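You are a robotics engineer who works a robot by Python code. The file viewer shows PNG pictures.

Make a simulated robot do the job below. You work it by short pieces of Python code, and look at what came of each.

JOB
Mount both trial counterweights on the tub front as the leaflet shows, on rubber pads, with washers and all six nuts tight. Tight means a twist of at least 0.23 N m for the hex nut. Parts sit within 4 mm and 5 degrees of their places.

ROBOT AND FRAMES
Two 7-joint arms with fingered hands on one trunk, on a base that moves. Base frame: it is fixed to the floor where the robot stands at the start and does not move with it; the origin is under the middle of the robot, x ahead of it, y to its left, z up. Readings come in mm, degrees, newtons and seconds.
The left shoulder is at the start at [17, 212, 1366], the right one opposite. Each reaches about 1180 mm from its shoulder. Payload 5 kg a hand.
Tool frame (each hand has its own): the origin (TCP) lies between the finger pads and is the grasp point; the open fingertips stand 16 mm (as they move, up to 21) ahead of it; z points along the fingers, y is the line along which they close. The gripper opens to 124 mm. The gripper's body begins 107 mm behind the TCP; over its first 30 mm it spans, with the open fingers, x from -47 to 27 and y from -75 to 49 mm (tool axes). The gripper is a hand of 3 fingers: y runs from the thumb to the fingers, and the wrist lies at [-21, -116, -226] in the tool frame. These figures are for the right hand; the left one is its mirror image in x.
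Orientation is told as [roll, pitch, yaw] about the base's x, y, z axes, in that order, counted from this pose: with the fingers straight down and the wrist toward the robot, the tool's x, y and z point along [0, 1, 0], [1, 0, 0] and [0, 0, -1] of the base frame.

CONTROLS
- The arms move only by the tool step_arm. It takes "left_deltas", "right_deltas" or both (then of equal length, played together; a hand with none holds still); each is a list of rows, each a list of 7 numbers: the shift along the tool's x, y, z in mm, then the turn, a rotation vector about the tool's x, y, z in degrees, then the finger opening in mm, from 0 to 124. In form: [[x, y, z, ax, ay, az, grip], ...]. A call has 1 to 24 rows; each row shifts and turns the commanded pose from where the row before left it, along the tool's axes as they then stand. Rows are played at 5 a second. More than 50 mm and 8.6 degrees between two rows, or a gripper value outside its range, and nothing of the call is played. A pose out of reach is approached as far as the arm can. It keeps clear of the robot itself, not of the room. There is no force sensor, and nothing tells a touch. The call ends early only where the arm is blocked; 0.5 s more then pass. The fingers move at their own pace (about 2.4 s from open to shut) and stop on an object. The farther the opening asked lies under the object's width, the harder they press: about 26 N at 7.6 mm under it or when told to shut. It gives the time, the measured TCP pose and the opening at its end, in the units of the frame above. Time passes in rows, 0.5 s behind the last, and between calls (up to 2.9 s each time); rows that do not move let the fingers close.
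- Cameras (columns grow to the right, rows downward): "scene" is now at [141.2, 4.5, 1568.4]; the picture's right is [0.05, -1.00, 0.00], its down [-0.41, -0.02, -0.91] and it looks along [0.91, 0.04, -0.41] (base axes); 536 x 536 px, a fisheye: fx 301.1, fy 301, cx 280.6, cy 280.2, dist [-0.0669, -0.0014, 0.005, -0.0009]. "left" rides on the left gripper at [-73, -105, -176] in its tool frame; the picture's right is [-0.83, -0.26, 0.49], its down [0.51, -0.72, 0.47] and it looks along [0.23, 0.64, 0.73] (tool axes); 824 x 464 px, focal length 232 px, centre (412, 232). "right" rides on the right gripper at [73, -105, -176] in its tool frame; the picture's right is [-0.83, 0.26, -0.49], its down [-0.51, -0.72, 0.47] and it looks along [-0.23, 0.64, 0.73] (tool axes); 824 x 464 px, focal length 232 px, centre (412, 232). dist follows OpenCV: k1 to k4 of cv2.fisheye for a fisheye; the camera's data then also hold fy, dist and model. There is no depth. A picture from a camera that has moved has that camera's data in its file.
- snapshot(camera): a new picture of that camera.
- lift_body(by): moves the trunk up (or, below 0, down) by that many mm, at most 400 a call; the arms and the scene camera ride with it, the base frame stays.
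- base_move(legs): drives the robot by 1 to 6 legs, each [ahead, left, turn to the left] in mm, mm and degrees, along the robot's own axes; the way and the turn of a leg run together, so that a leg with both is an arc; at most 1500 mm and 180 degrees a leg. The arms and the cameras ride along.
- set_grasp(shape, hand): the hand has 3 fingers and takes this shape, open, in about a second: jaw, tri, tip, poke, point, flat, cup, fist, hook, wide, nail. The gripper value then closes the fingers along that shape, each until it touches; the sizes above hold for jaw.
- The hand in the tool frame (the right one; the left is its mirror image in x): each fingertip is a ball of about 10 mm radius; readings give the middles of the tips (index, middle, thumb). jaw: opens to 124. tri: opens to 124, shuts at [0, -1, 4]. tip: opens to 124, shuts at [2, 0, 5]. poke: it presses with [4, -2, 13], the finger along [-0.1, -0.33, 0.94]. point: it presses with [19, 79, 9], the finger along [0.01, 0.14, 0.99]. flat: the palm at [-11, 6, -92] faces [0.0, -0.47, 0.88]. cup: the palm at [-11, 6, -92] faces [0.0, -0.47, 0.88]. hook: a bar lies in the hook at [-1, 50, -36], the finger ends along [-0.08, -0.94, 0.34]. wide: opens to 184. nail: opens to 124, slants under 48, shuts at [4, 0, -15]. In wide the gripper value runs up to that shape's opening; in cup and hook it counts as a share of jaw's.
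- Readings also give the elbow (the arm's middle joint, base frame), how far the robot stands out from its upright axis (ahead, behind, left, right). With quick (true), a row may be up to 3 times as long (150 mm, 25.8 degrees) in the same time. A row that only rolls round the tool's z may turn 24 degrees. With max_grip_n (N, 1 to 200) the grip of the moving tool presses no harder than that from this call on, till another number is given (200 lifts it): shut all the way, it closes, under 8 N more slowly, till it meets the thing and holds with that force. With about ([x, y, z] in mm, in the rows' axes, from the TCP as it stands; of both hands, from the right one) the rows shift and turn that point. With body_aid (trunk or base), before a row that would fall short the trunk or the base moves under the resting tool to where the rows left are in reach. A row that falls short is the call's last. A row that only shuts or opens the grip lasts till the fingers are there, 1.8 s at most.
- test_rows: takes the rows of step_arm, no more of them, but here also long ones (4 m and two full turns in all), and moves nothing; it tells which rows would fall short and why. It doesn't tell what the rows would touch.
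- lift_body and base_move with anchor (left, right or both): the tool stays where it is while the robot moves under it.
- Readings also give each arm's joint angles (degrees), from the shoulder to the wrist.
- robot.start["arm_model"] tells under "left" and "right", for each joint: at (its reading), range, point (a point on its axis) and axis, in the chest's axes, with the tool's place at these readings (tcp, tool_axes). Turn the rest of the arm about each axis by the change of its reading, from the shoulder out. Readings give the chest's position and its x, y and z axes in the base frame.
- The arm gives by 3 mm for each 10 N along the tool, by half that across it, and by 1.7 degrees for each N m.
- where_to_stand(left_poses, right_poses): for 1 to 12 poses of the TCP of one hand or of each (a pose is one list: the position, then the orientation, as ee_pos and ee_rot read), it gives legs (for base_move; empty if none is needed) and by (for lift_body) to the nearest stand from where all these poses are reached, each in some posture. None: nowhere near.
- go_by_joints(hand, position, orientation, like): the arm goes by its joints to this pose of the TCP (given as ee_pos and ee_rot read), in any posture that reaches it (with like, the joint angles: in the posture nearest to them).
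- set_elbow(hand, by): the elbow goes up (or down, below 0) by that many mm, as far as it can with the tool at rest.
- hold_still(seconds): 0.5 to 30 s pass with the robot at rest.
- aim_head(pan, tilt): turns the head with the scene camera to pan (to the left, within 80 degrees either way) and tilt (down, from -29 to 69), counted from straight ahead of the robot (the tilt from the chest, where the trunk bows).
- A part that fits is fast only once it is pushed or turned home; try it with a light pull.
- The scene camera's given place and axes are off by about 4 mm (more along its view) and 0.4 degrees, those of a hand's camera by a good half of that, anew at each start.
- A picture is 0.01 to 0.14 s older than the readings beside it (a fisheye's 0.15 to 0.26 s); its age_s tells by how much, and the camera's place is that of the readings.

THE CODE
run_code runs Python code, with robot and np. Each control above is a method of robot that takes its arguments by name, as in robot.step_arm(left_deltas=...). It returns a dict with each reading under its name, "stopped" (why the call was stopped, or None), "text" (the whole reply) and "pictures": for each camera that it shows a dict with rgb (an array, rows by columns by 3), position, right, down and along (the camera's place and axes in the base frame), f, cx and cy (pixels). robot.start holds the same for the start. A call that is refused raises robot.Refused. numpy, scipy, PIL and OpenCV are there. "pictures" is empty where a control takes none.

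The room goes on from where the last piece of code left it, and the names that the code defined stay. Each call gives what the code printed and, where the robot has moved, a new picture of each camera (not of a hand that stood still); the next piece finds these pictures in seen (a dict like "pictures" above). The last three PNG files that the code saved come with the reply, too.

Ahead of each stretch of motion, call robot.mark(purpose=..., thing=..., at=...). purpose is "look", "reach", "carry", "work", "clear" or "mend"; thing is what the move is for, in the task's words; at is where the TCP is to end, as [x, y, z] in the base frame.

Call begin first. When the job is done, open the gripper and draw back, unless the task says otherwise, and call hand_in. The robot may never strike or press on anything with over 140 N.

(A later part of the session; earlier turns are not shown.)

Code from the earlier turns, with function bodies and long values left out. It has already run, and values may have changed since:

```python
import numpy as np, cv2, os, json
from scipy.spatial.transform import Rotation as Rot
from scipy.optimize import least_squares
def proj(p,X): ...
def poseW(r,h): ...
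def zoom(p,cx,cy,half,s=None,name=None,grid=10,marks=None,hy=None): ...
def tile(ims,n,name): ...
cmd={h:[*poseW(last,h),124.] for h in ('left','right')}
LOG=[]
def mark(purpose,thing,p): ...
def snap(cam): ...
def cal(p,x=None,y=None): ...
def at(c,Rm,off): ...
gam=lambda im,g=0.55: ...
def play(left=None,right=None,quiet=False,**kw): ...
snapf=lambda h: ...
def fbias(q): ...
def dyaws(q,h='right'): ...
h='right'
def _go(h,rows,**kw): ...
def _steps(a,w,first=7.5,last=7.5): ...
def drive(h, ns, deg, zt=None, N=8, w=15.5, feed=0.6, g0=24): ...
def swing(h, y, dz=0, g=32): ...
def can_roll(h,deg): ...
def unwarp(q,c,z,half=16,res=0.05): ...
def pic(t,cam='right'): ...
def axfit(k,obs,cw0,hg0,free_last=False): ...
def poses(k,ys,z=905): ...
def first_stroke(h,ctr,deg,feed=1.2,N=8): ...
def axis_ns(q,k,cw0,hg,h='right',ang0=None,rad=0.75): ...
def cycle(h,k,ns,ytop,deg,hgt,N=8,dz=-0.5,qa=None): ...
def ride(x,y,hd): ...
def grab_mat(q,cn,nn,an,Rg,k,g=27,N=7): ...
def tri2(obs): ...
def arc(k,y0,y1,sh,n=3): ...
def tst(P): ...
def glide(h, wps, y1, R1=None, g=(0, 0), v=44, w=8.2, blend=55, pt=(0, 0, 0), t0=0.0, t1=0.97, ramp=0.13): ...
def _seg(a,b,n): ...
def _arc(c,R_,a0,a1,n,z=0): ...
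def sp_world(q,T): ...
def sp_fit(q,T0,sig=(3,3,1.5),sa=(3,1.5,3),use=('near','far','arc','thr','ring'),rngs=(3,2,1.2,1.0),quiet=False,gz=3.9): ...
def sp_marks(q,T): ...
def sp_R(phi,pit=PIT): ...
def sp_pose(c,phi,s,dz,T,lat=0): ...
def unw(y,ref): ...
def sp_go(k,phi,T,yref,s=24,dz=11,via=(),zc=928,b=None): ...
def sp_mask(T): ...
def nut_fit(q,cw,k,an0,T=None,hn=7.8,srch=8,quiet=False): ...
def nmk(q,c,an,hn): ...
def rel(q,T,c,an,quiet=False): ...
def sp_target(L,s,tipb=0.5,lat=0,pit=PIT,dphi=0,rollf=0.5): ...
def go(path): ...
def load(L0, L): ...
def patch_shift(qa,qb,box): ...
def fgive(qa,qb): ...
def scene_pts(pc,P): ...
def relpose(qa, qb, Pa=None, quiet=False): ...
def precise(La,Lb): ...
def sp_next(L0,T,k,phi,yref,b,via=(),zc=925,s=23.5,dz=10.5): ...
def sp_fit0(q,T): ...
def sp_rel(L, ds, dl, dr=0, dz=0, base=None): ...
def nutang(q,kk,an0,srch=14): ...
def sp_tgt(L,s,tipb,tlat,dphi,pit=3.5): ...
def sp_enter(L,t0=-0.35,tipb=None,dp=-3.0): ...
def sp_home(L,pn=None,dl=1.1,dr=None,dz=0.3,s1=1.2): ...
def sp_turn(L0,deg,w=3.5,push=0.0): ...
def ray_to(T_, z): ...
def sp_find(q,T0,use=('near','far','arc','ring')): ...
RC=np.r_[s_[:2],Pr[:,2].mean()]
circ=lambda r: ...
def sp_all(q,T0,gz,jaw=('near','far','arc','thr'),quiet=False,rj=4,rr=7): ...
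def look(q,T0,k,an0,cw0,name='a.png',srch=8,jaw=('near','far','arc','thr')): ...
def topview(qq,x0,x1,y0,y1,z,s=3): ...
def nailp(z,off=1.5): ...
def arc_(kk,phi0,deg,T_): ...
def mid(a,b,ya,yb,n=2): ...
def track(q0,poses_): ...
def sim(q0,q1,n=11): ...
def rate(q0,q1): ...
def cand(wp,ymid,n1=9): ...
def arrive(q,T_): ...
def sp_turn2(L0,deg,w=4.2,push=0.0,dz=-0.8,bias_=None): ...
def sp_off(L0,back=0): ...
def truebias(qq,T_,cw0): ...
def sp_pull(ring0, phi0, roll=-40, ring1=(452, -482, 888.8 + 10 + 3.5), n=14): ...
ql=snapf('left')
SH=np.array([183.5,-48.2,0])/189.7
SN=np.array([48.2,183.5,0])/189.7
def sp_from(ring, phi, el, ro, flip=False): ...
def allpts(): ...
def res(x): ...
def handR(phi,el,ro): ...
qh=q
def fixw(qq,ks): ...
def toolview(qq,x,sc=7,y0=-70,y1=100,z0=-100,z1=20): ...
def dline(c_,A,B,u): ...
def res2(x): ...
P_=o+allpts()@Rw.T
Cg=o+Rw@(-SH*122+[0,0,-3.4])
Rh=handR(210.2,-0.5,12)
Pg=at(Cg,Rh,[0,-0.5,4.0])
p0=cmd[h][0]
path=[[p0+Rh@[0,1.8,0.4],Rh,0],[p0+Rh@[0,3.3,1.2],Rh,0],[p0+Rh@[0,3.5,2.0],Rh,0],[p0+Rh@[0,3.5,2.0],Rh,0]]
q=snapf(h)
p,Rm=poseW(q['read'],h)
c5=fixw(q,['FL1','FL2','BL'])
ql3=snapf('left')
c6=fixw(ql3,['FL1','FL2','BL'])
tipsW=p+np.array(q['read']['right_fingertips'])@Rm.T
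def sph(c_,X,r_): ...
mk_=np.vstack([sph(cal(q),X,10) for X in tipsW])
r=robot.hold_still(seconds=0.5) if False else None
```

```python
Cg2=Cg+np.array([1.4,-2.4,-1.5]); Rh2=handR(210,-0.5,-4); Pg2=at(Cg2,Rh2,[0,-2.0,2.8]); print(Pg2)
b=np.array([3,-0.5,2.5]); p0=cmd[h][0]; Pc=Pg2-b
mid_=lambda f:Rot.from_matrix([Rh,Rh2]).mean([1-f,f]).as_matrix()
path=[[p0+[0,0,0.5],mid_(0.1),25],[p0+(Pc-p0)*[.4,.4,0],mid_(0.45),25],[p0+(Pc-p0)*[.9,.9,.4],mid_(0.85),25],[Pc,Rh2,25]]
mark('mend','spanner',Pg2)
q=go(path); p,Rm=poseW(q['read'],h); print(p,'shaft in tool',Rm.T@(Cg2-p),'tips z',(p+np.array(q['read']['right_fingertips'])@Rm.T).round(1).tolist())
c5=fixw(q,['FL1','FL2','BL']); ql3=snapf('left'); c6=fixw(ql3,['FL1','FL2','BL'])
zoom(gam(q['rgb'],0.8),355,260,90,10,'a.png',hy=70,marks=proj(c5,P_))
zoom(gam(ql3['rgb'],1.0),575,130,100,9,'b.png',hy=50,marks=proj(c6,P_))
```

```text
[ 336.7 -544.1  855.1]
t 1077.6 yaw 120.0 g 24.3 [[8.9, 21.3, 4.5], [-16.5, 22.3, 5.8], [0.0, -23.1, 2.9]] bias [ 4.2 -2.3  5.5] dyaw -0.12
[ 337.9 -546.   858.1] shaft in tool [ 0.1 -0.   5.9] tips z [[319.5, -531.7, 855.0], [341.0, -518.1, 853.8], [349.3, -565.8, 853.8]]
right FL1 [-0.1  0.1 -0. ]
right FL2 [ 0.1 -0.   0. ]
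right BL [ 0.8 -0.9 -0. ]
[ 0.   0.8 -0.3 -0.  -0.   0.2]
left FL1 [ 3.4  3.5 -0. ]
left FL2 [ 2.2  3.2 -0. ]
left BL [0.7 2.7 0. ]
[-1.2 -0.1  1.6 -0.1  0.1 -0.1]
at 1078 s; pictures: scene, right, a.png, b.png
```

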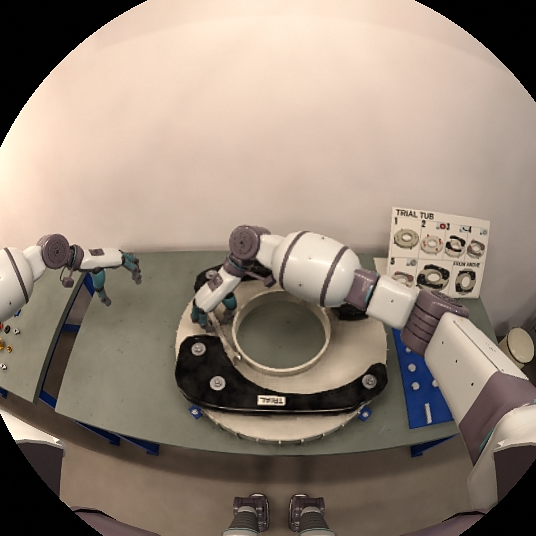

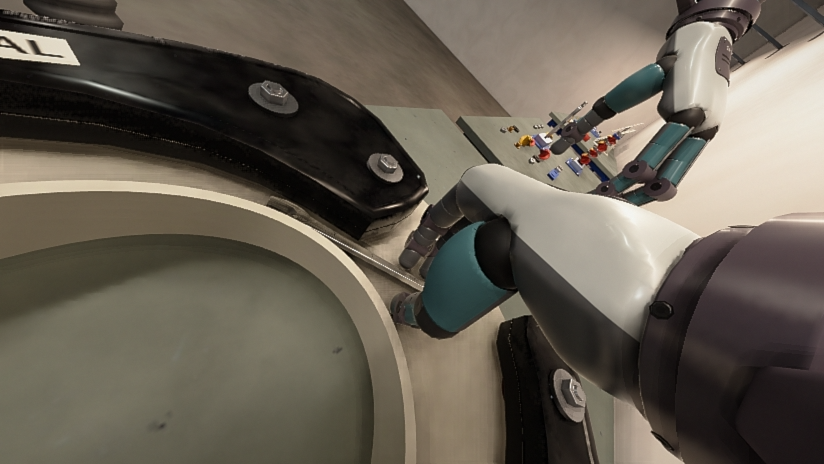

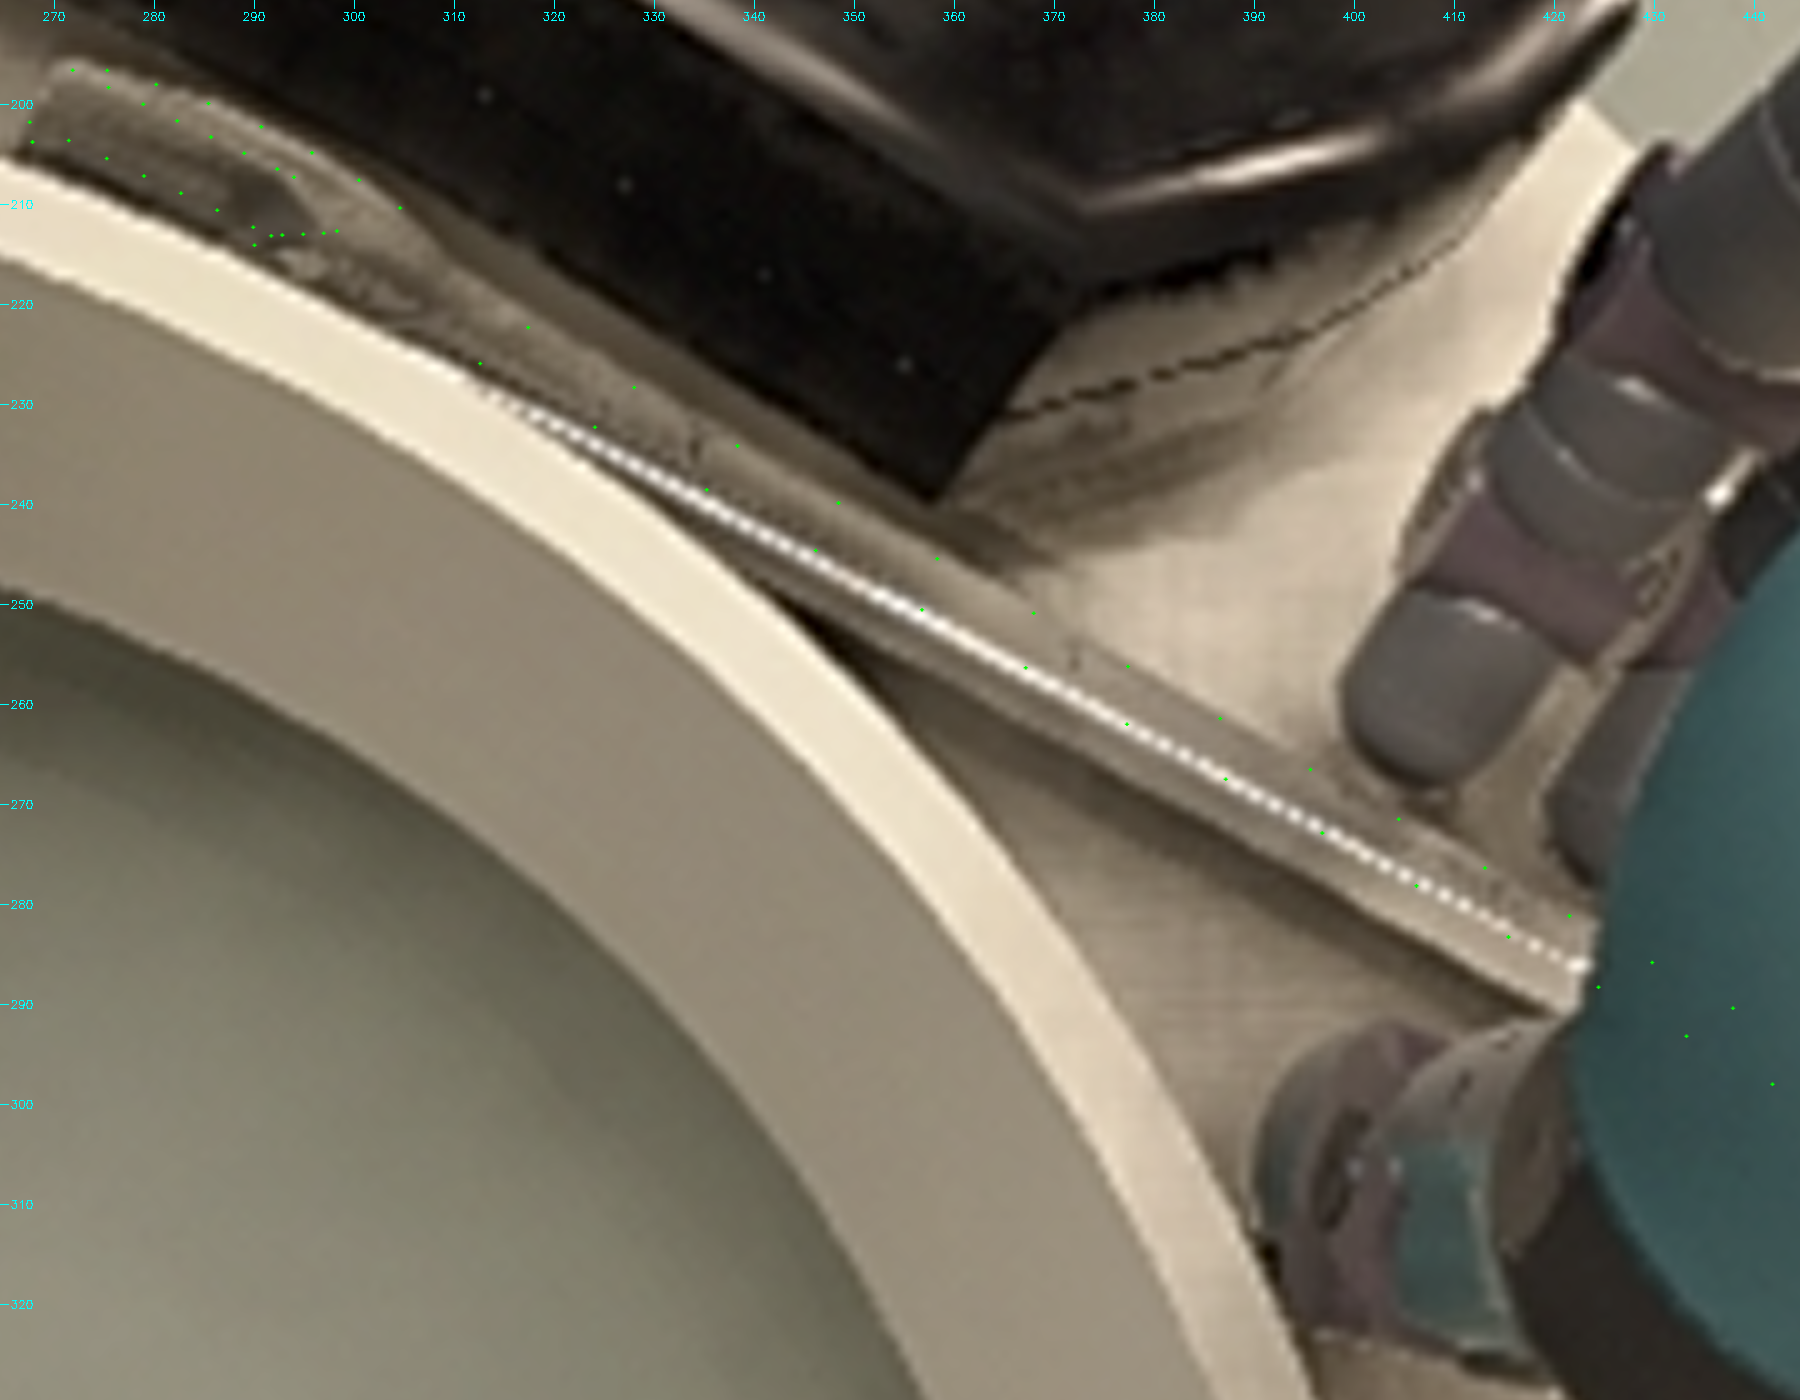

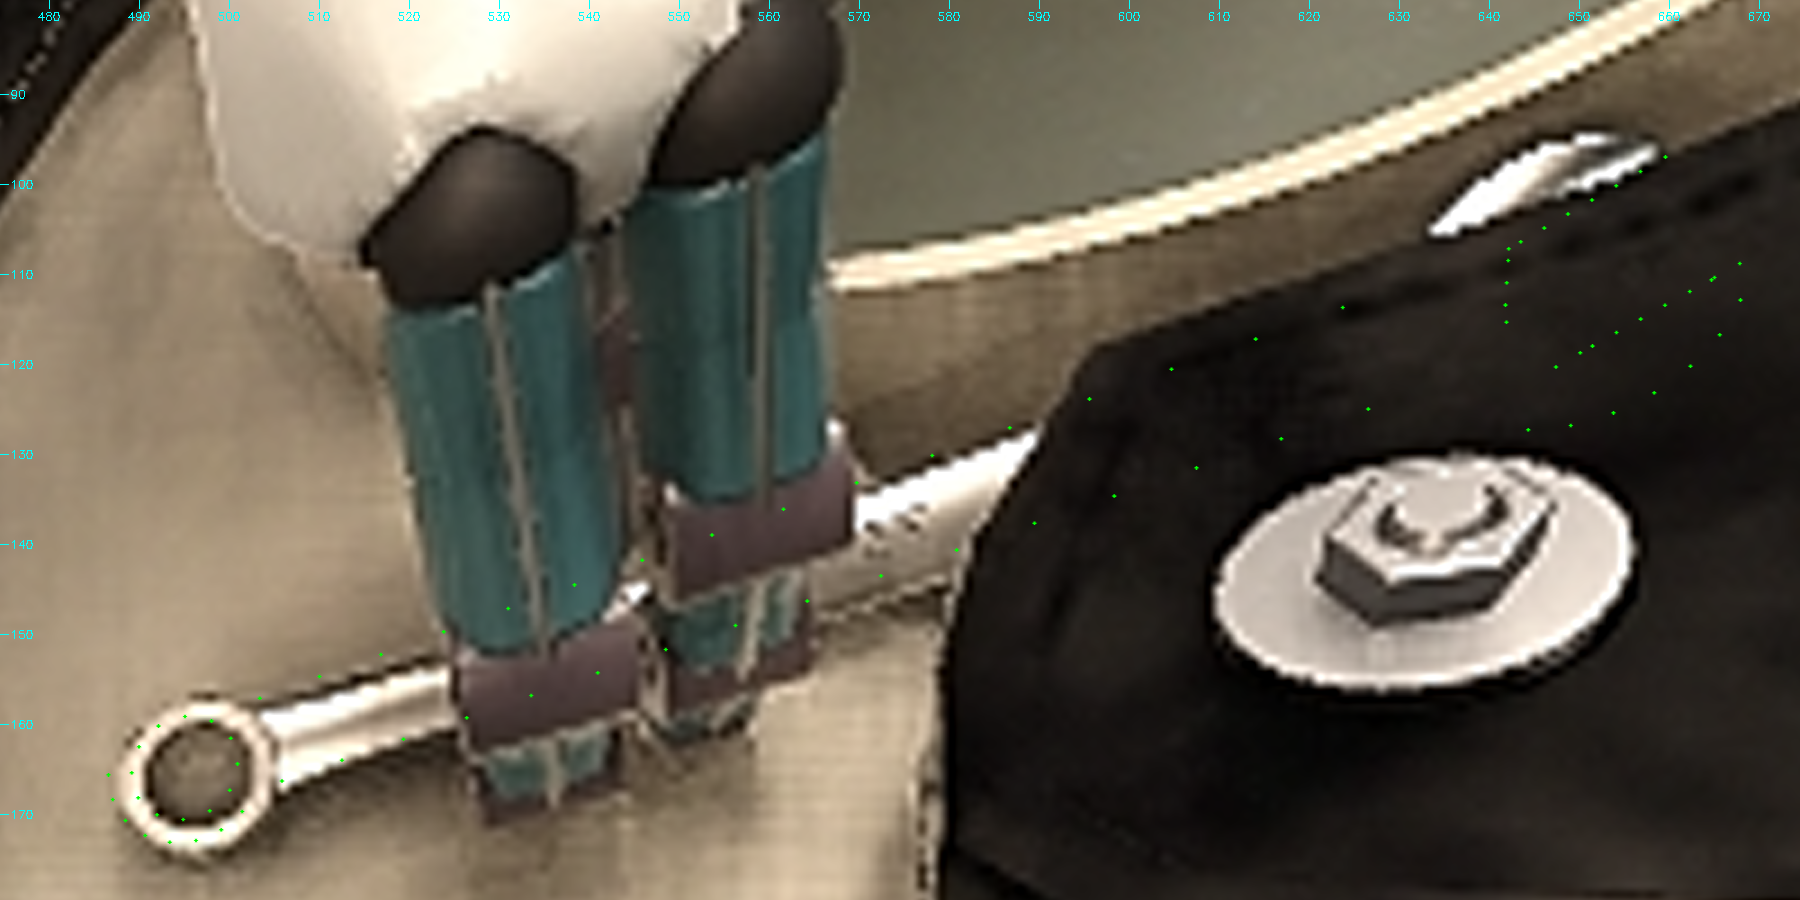

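```python
q2=snap(h); print(q2['position']-q['position'], q2['position']-seen_pos if 'seen_pos' in globals() else '')
c7=fixw(q2,['FL1','FL2','BL']); print(c7['position']-c5['position'])
for r in LOG[-7:]: print(r['t'],r['chest position'] if 'chest position' in r else [k_ for k_ in r if 'chest' in k_],r['right_joint angles'] if 'right_joint angles' in r else '')
zoom(gam(q2['rgb'],0.7),405,295,45,16,'a.png',hy=45)
```

```text
[-0.7 -0.3 -0.4] 
right FL1 [-0.1 -0.2 -0. ]
right FL2 [-0.2 -0.4  0. ]
right BL [ 0.1 -1.4 -0. ]
[ 0.5  0.9 -0.  -0.   0.   0.2]
[-0.3 -0.1 -0.1]
1068.6 [843.4, -806.6, 1372.7] [71.6, 5.3, -75.5, 69.6, 76.1, -64.5, -63.9]
1070.3 [842.1, -805.7, 1373.8] [74.5, 9.4, -81.2, 89.9, 76.1, -80.9, -41.1]
1071.4 [842.1, -805.6, 1373.8] [74.4, 9.3, -81.2, 89.8, 76.2, -81.0, -41.2]
1073.7 [842.0, -806.6, 1374.2] [72.0, 10.6, -82.6, 87.7, 75.3, -77.8, -44.3]
1075.0 [842.8, -806.8, 1373.7] [68.4, 11.5, -79.7, 81.6, 79.8, -73.7, -54.6]
1076.3 [841.6, -807.7, 1373.3] [68.3, 11.3, -79.7, 81.6, 79.6, -73.7, -54.3]
1077.6 [841.7, -806.7, 1372.8] [63.3, 14.4, -72.8, 78.6, 91.5, -70.4, -67.0]
at 1078 s; pictures: a.png
```

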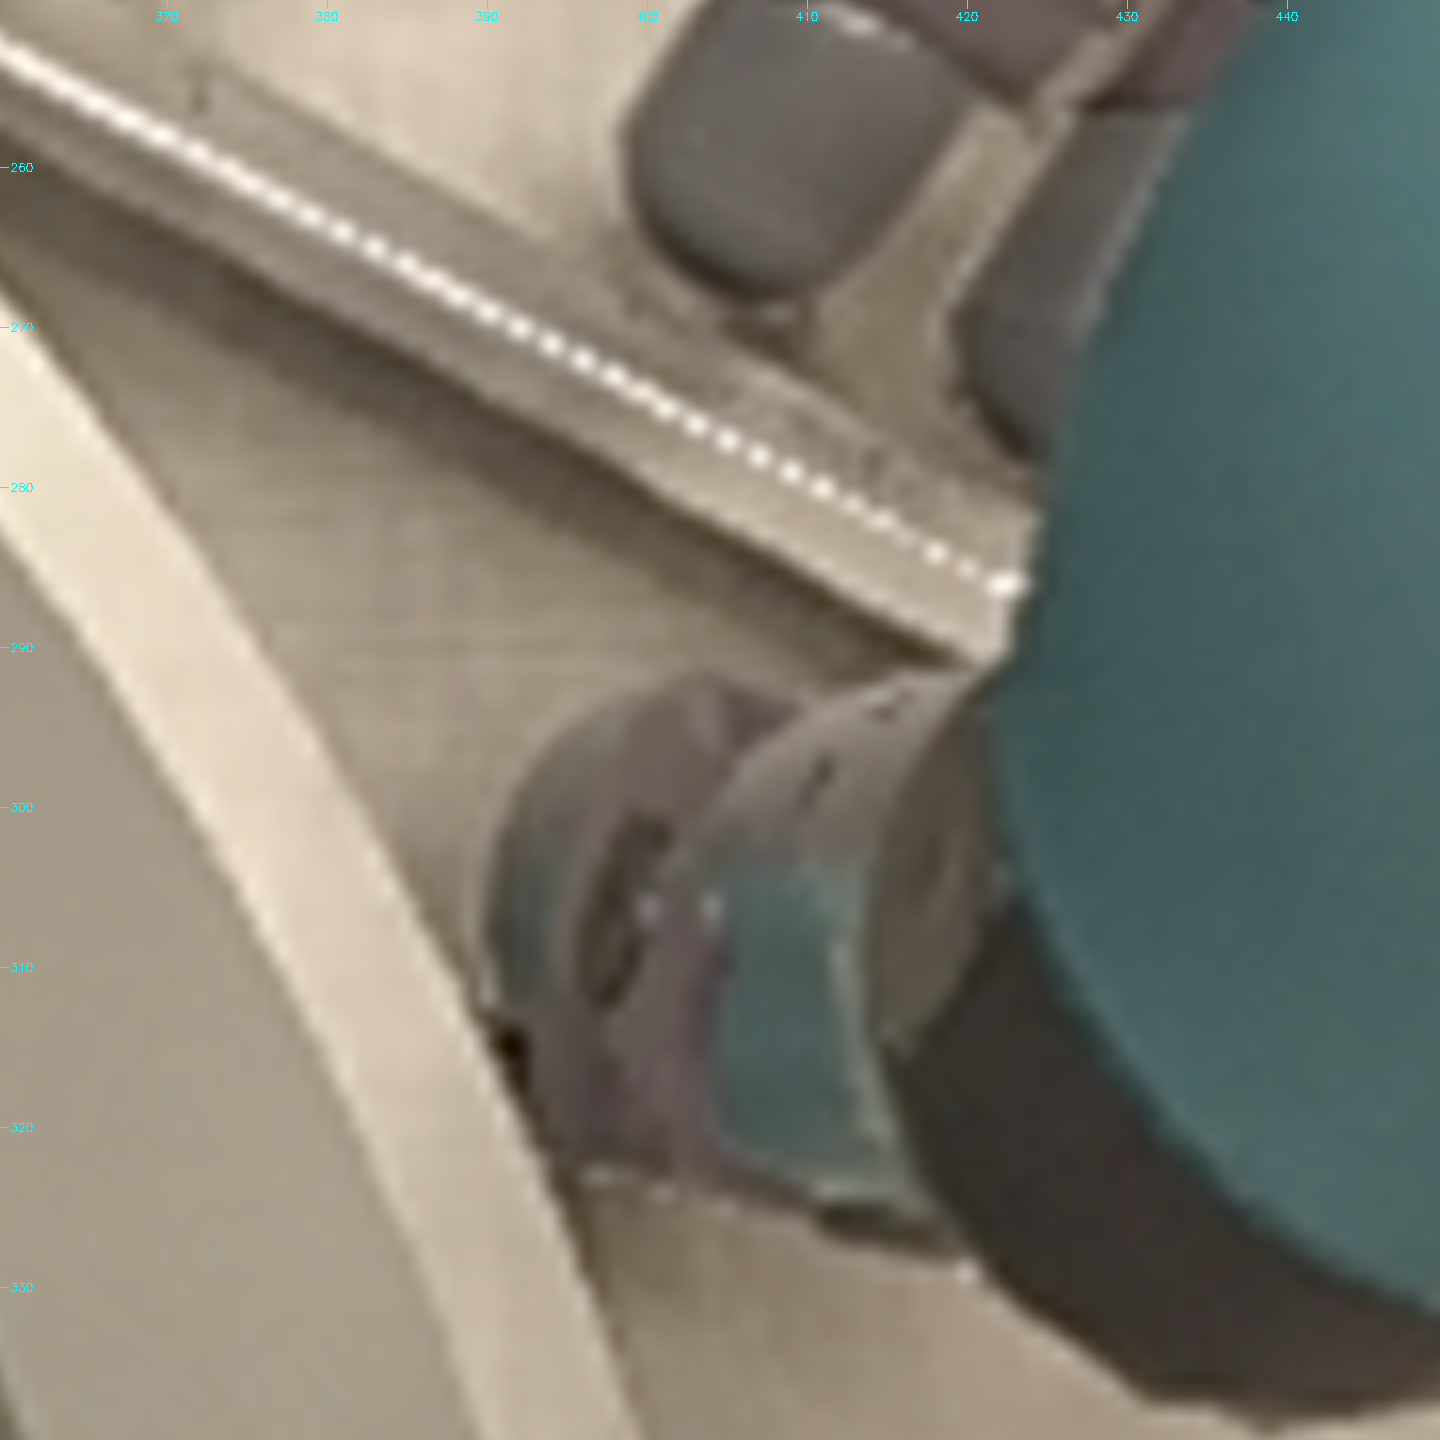

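```python
p0=cmd[h][0]
P1=p0+Rh2@[0,2.2,0]+[0,0,-4.0]
path=[[p0+(P1-p0)*0.7,Rh2,21],[P1,Rh2,21],[P1,Rh2,17],[P1,Rh2,0],[P1,Rh2,0]]
r=play(right=path,quiet=True,max_grip_n=24); q=snapf(h)
p,Rm=poseW(q['read'],h); print(r['t'],r['right_grip_width'],r['right_fingertips'],'bias',fbias(q),'shaft in tool',Rm.T@(Cg2-p),'tips z',(p+np.array(q['read']['right_fingertips'])@Rm.T).round(1).tolist())
c5=fixw(q,['FL1','FL2','BL']); ql3=snapf('left'); c6=fixw(ql3,['FL1','FL2','BL'])
zoom(gam(q['rgb'],0.7),365,262,110,8,'a.png',hy=80,marks=proj(c5,P_))
zoom(gam(ql3['rgb'],1.0),575,130,100,9,'b.png',hy=50,marks=proj(c6,P_))
```

```text
1079.3 9.6 [[8.3, 9.0, 2.2], [-15.9, 13.5, 3.8], [0.9, -5.2, 0.5]] bias [2.6 0.1 5. ] shaft in tool [-0.1 -4.8  1.3] tips z [[323.5, -537.9, 852.2], [342.1, -521.8, 851.0], [337.0, -546.6, 852.9]]
right FL1 [-0.5  0.7 -0. ]
right FL2 [-0.6  0.5  0. ]
right BL [-0.1 -0.5 -0. ]
[ 0.9  0.1  0.  -0.   0.   0.2]
left FL1 [ 3.3  3.4 -0. ]
left FL2 [ 2.1  3.  -0. ]
left BL [ 0.6  2.4 -0. ]
[-1.2  0.1  1.6 -0.1  0.1 -0.1]
at 1079 s; pictures: scene, right, a.png, b.png
```

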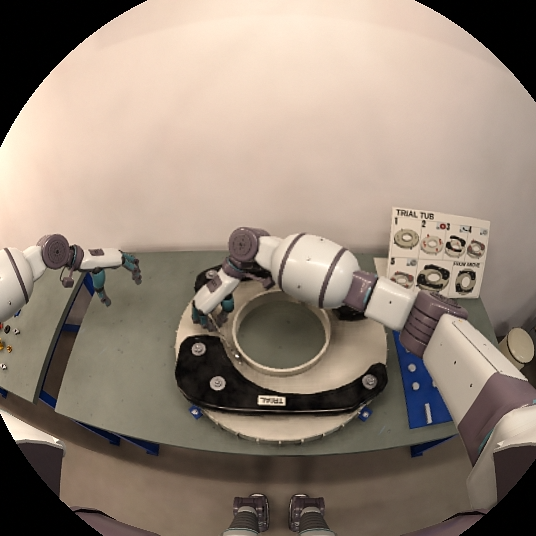

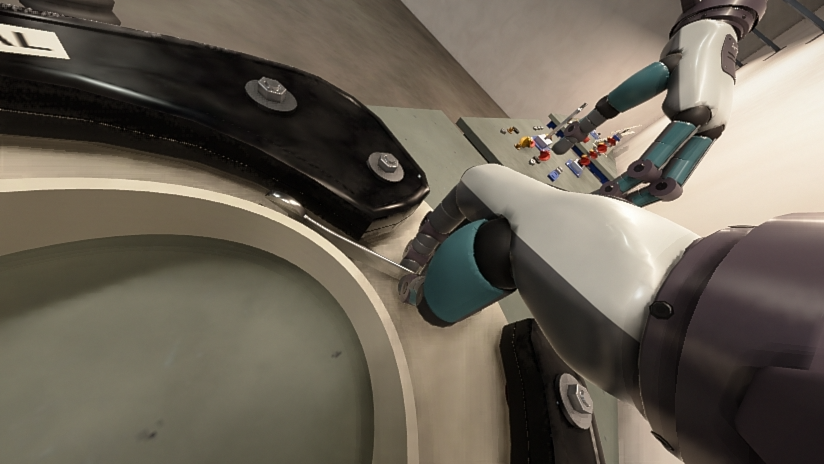

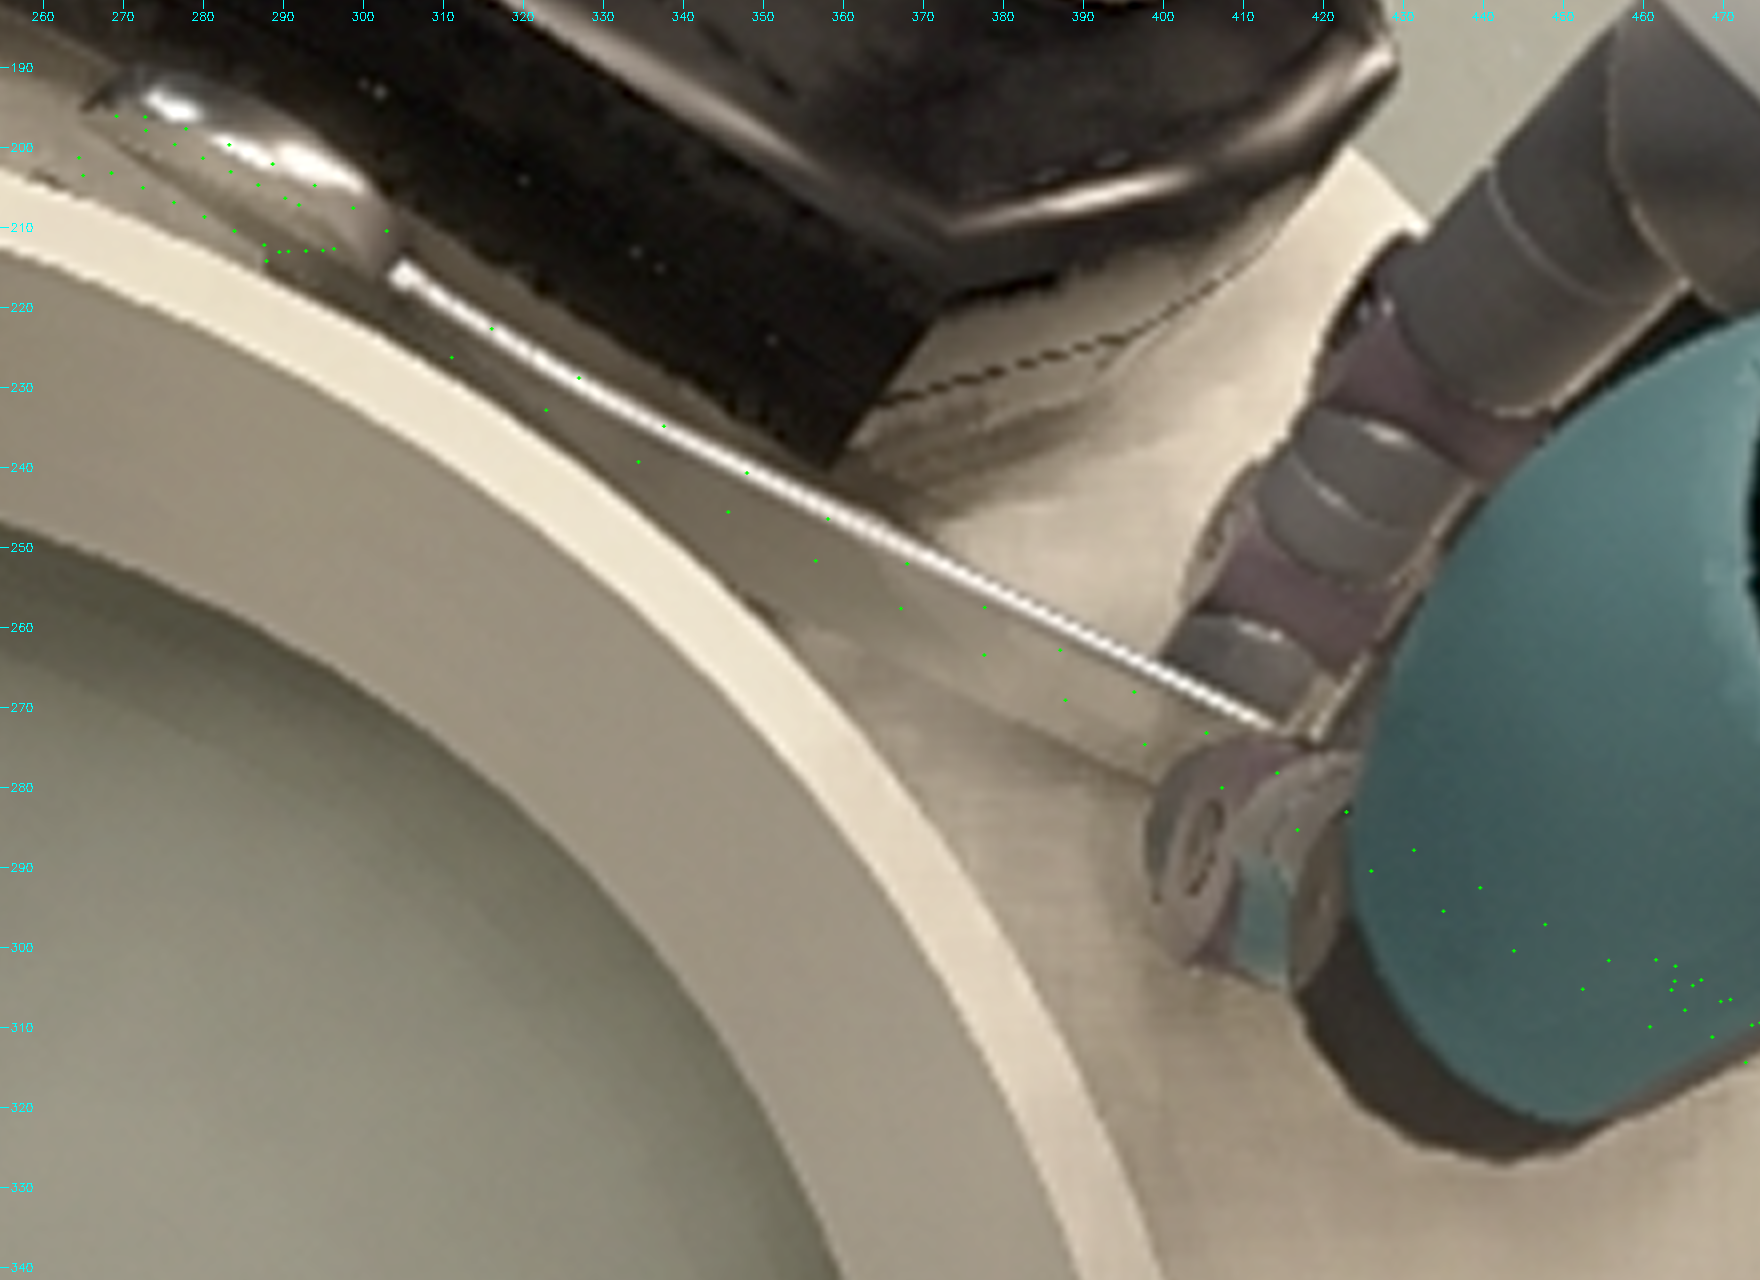

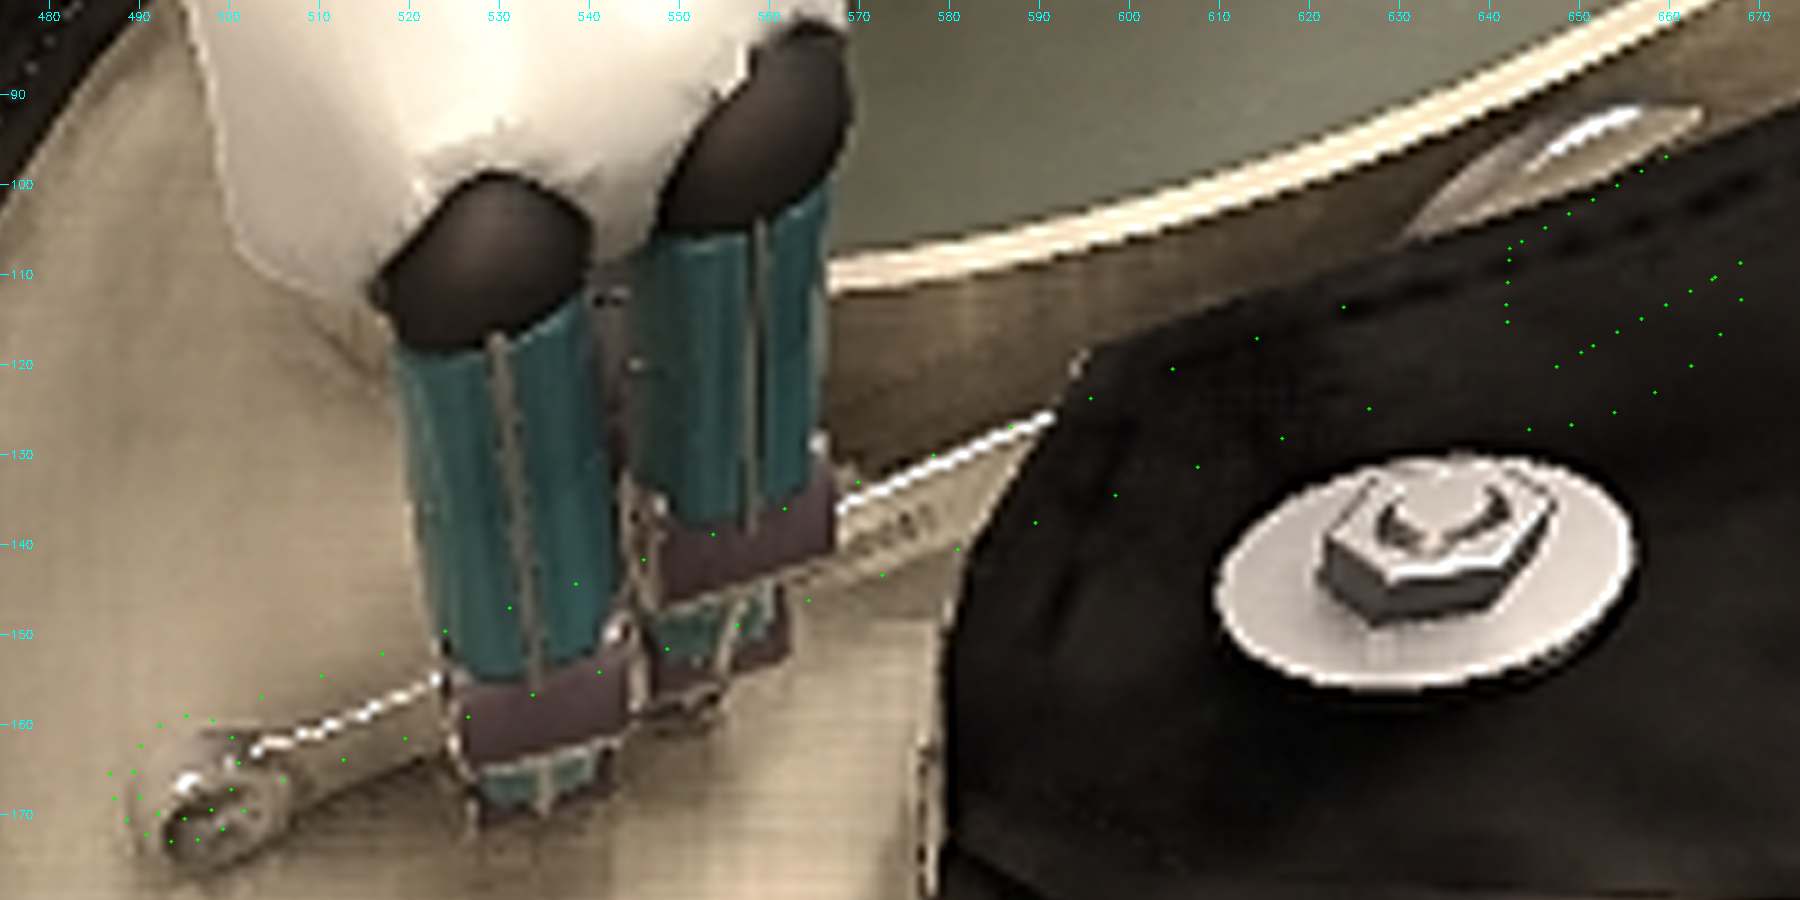

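```python
obs=[(c6,RC,(498.7,170.3)),(c6,[12.9,8.8,0],(663.7,92.3)),(c5,[12.9,8.8,-6.9],(264.8,195.5))]
def W_(s_): return 10.4+(5.6-10.4)*(s_-20)/155
def res3(x):
    o,Rw,_=sp_from(x[:3],*x[3:6]); e=[proj(c_,o+Rw@np.array(P,float))-u_ for c_,P,u_ in obs]
    def L(sg,z,a=50,b=175): return o+Rw@(-SH*a+SN*sg*W_(a)+[0,0,z]),o+Rw@(-SH*b+SN*sg*W_(b)+[0,0,z])
    e.append([dline(c5,*L(1,-4.5),(340,236)),dline(c5,*L(1,-4.5),(412,271.5)),dline(c5,*L(-1,-5.5),(360,262)),dline(c5,*L(-1,-5.5),(397,279)),dline(c6,*L(1,-1.5),(504,162.7)),dline(c6,*L(1,-1.5),(590,126.2)),dline(c6,*L(-1,-1),(508,169.5)),dline(c6,*L(-1,-1),(521,164.2)),dline(c6,*L(-1,-1),(575,142))])
    return np.concatenate(e)
s=least_squares(res3,np.r_[390,-500,854,211,0,88]); print(s.x,s.fun.round(1).tolist())
o,Rw,Rs=sp_from(s.x[:3],*s.x[3:6]); Cs=o+Rw@(-SH*122+[0,0,-3.4]); print('jaw',o,'s122',Cs,'in tool',Rm.T@(Cs-p), (Rm.T@Rs).round(2))
P_=o+allpts()@Rw.T
zoom(gam(q['rgb'],0.7),345,240,90,10,'a.png',hy=60,marks=proj(c5,P_))
zoom(gam(ql3['rgb'],1.0),575,130,100,9,'b.png',hy=50,marks=proj(c6,P_))
```

```text
[ 386.6 -498.1  851.8  214.6   -2.6   94.4] [-0.9, 1.1, 0.1, 0.7, -0.9, 0.4, 1.4, -1.6, 0.6, 0.4, 1.8, -0.4, -1.2, -1.1, -0.6]
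jaw [ 231.5 -607.1  860.4] s122 [ 333.7 -540.6  855.2] in tool [ 0.7  1.8 -1.3] [[ 1.  -0.   0.1]
 [-0.1  0.1  1. ]
 [-0.1 -1.   0.1]]
at 1079 s; pictures: a.png, b.png
```

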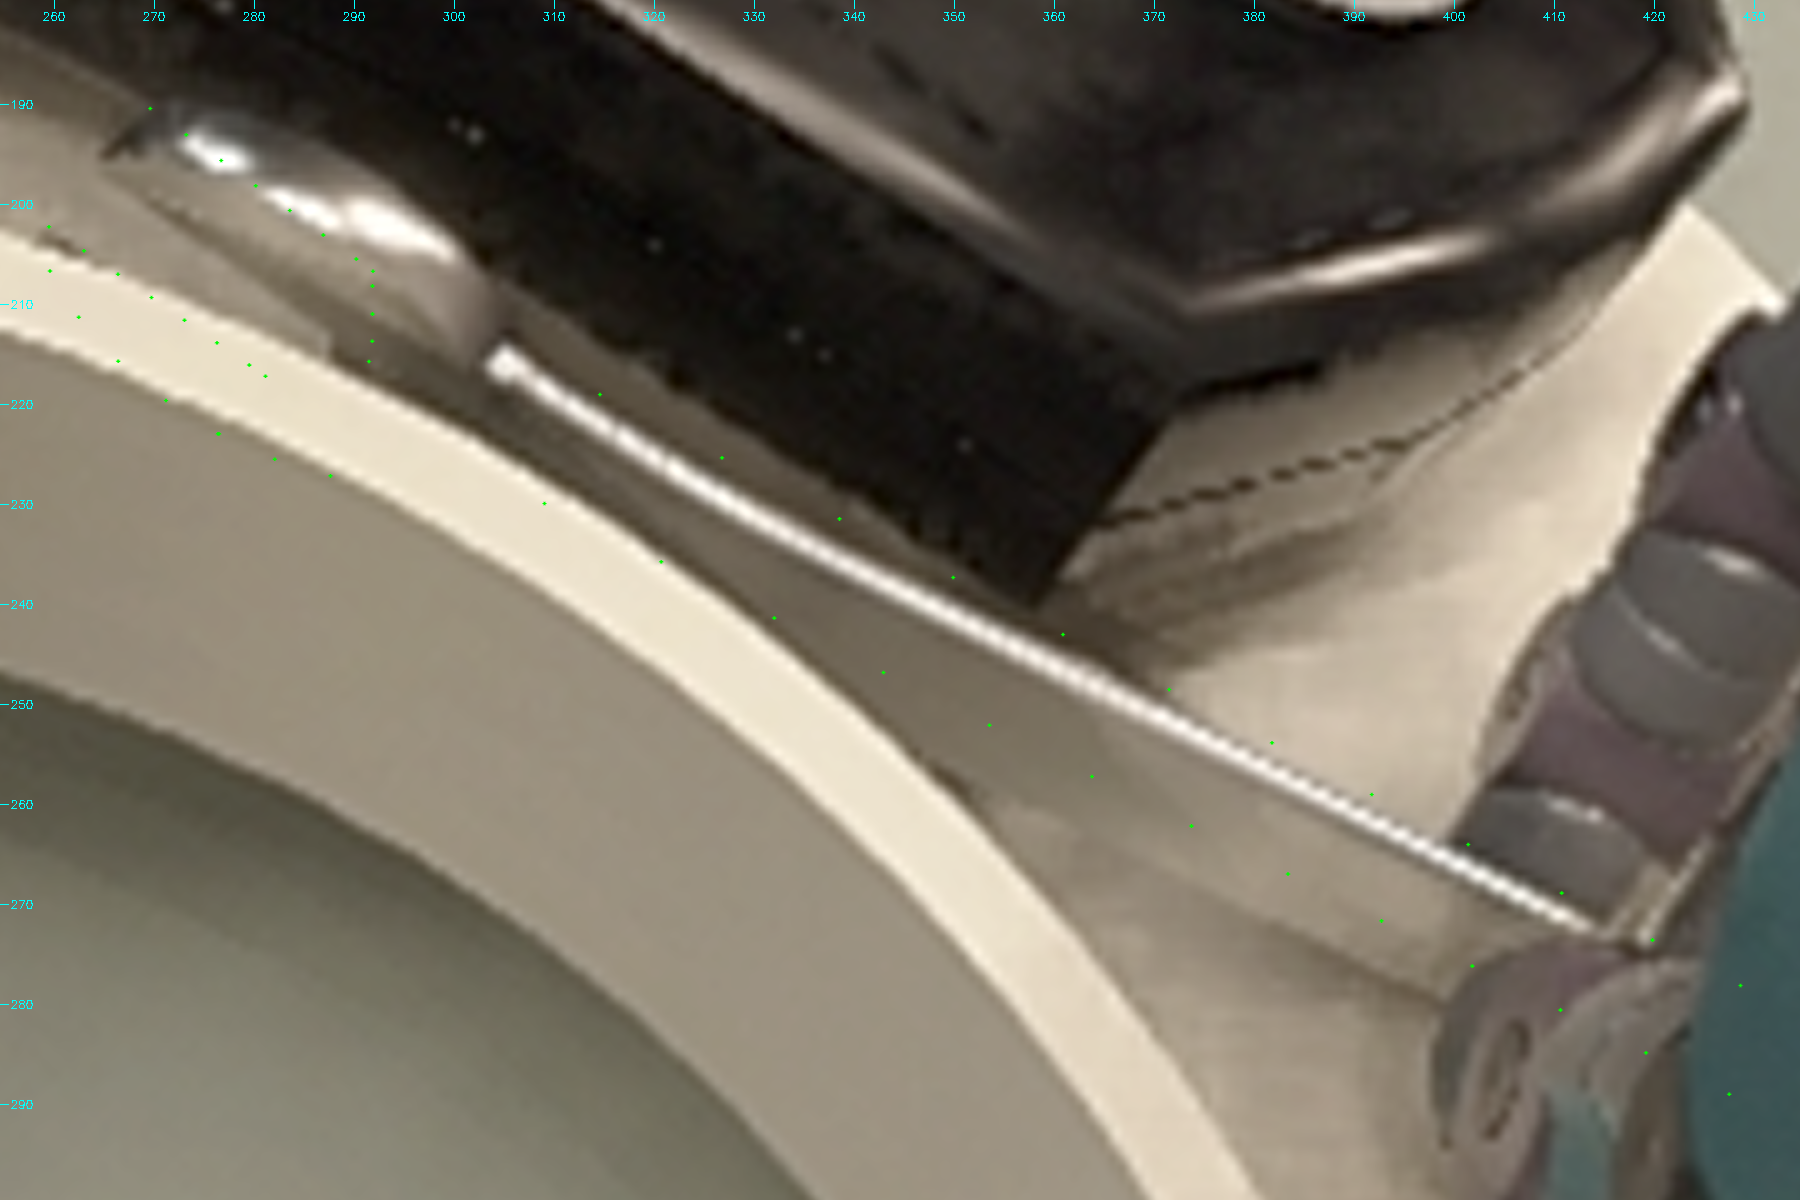

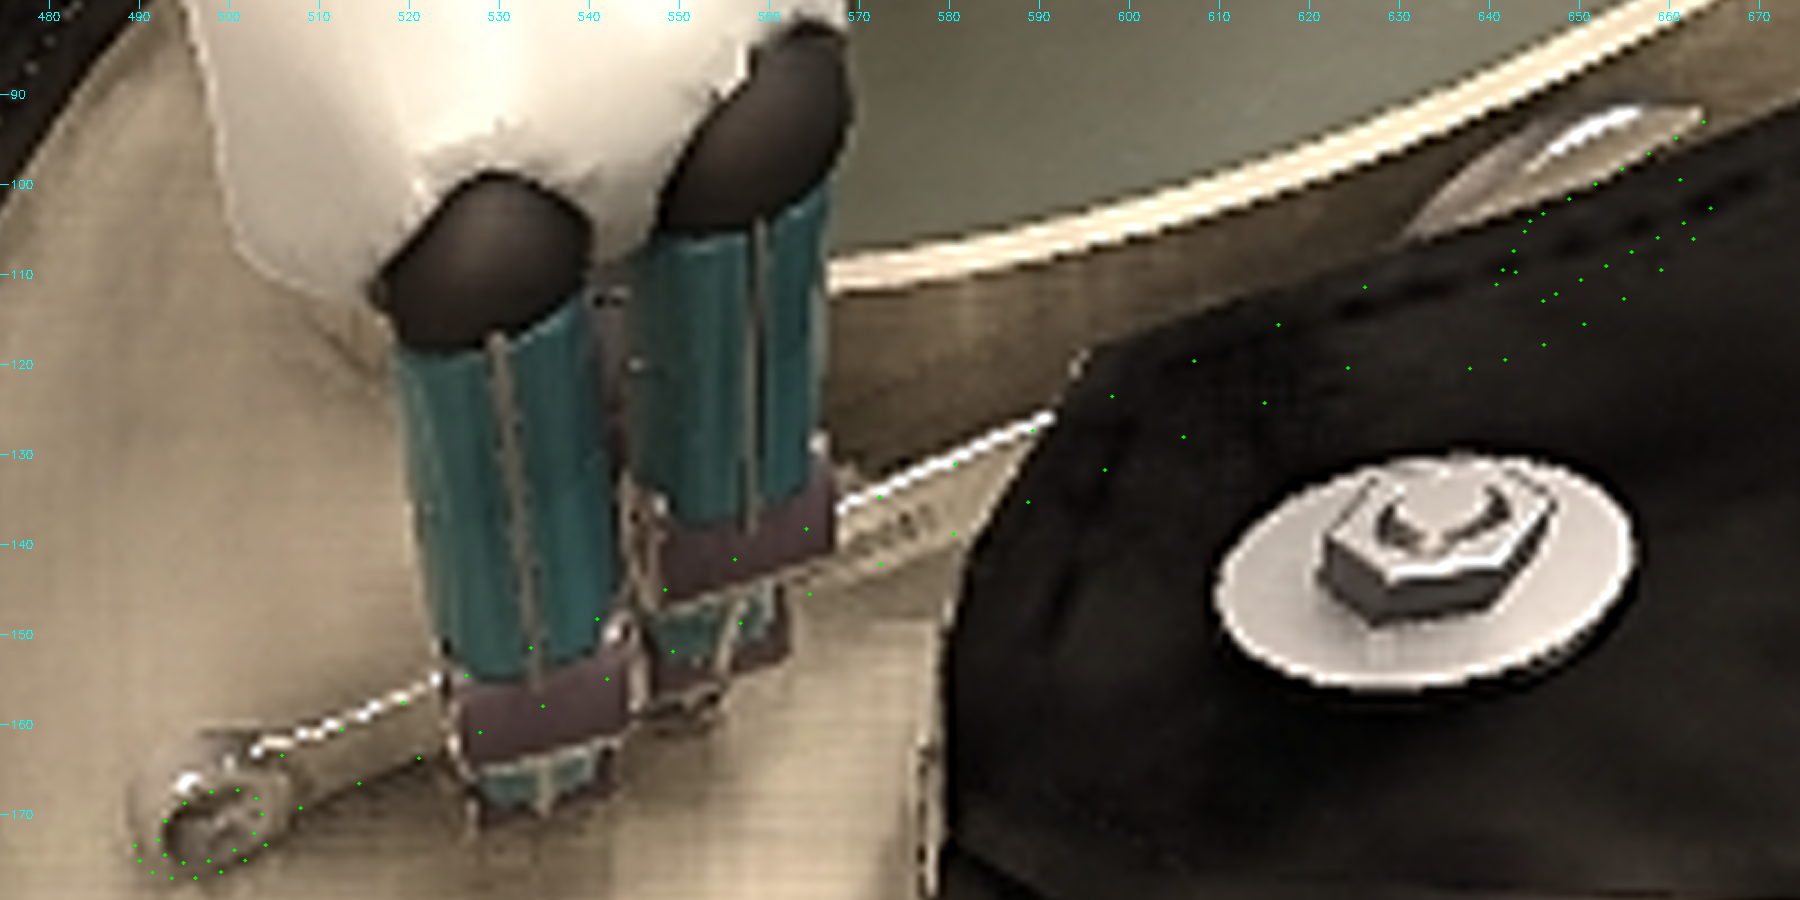

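```python
TE=(Rm.T@(o-p),Rm.T@Rw)
p0=cmd[h][0]
path=[[p0+[2*f,-0.5*f,z],Rh2,0] for z,f in ((5,.1),(15,.3),(30,.55),(46,.8),(58,.95),(63,1))]
mark('mend','spanner',p0+[0,0,63])
q=go(path); p,Rm=poseW(q['read'],h)
c5=fixw(q,['FL1','FL2','BL']); ql3=snapf('left'); c6=fixw(ql3,['FL1','FL2','BL'])
o,Rw=sp_world(q,TE); P_=o+allpts()@Rw.T; print(o)
zoom(gam(q['rgb'],0.7),365,250,110,8,'a.png',hy=80,marks=proj(c5,P_))
u=proj(c6,p); zoom(gam(ql3['rgb'],1.0),u[0]+45,u[1]-15,115,8,'b.png',hy=60,marks=proj(c6,P_))
```

```text
t 1080.8 yaw 120.0 g 5.9 [[8.5, 8.3, 4.1], [-15.4, 12.1, 3.3], [1.7, -5.5, 1.3]] bias [ 2.4 -1.8  0.7] dyaw -0.1
right FL1 [ 0.9 -0.1 -0. ]
right FL2 [ 0.3 -0.4  0. ]
right BL [ 0.8 -0.4  0. ]
[ 0.2  0.3  0.1 -0.   0.1  0.1]
left FL1 [ 3.   2.7 -0. ]
left FL2 [ 2.1  2.3 -0. ]
left BL [ 0.3  1.4 -0. ]
[-1.4  0.5  1.7 -0.1  0.1 -0. ]
[ 233.2 -609.3  918.6]
at 1081 s; pictures: scene, right, a.png, b.png
```

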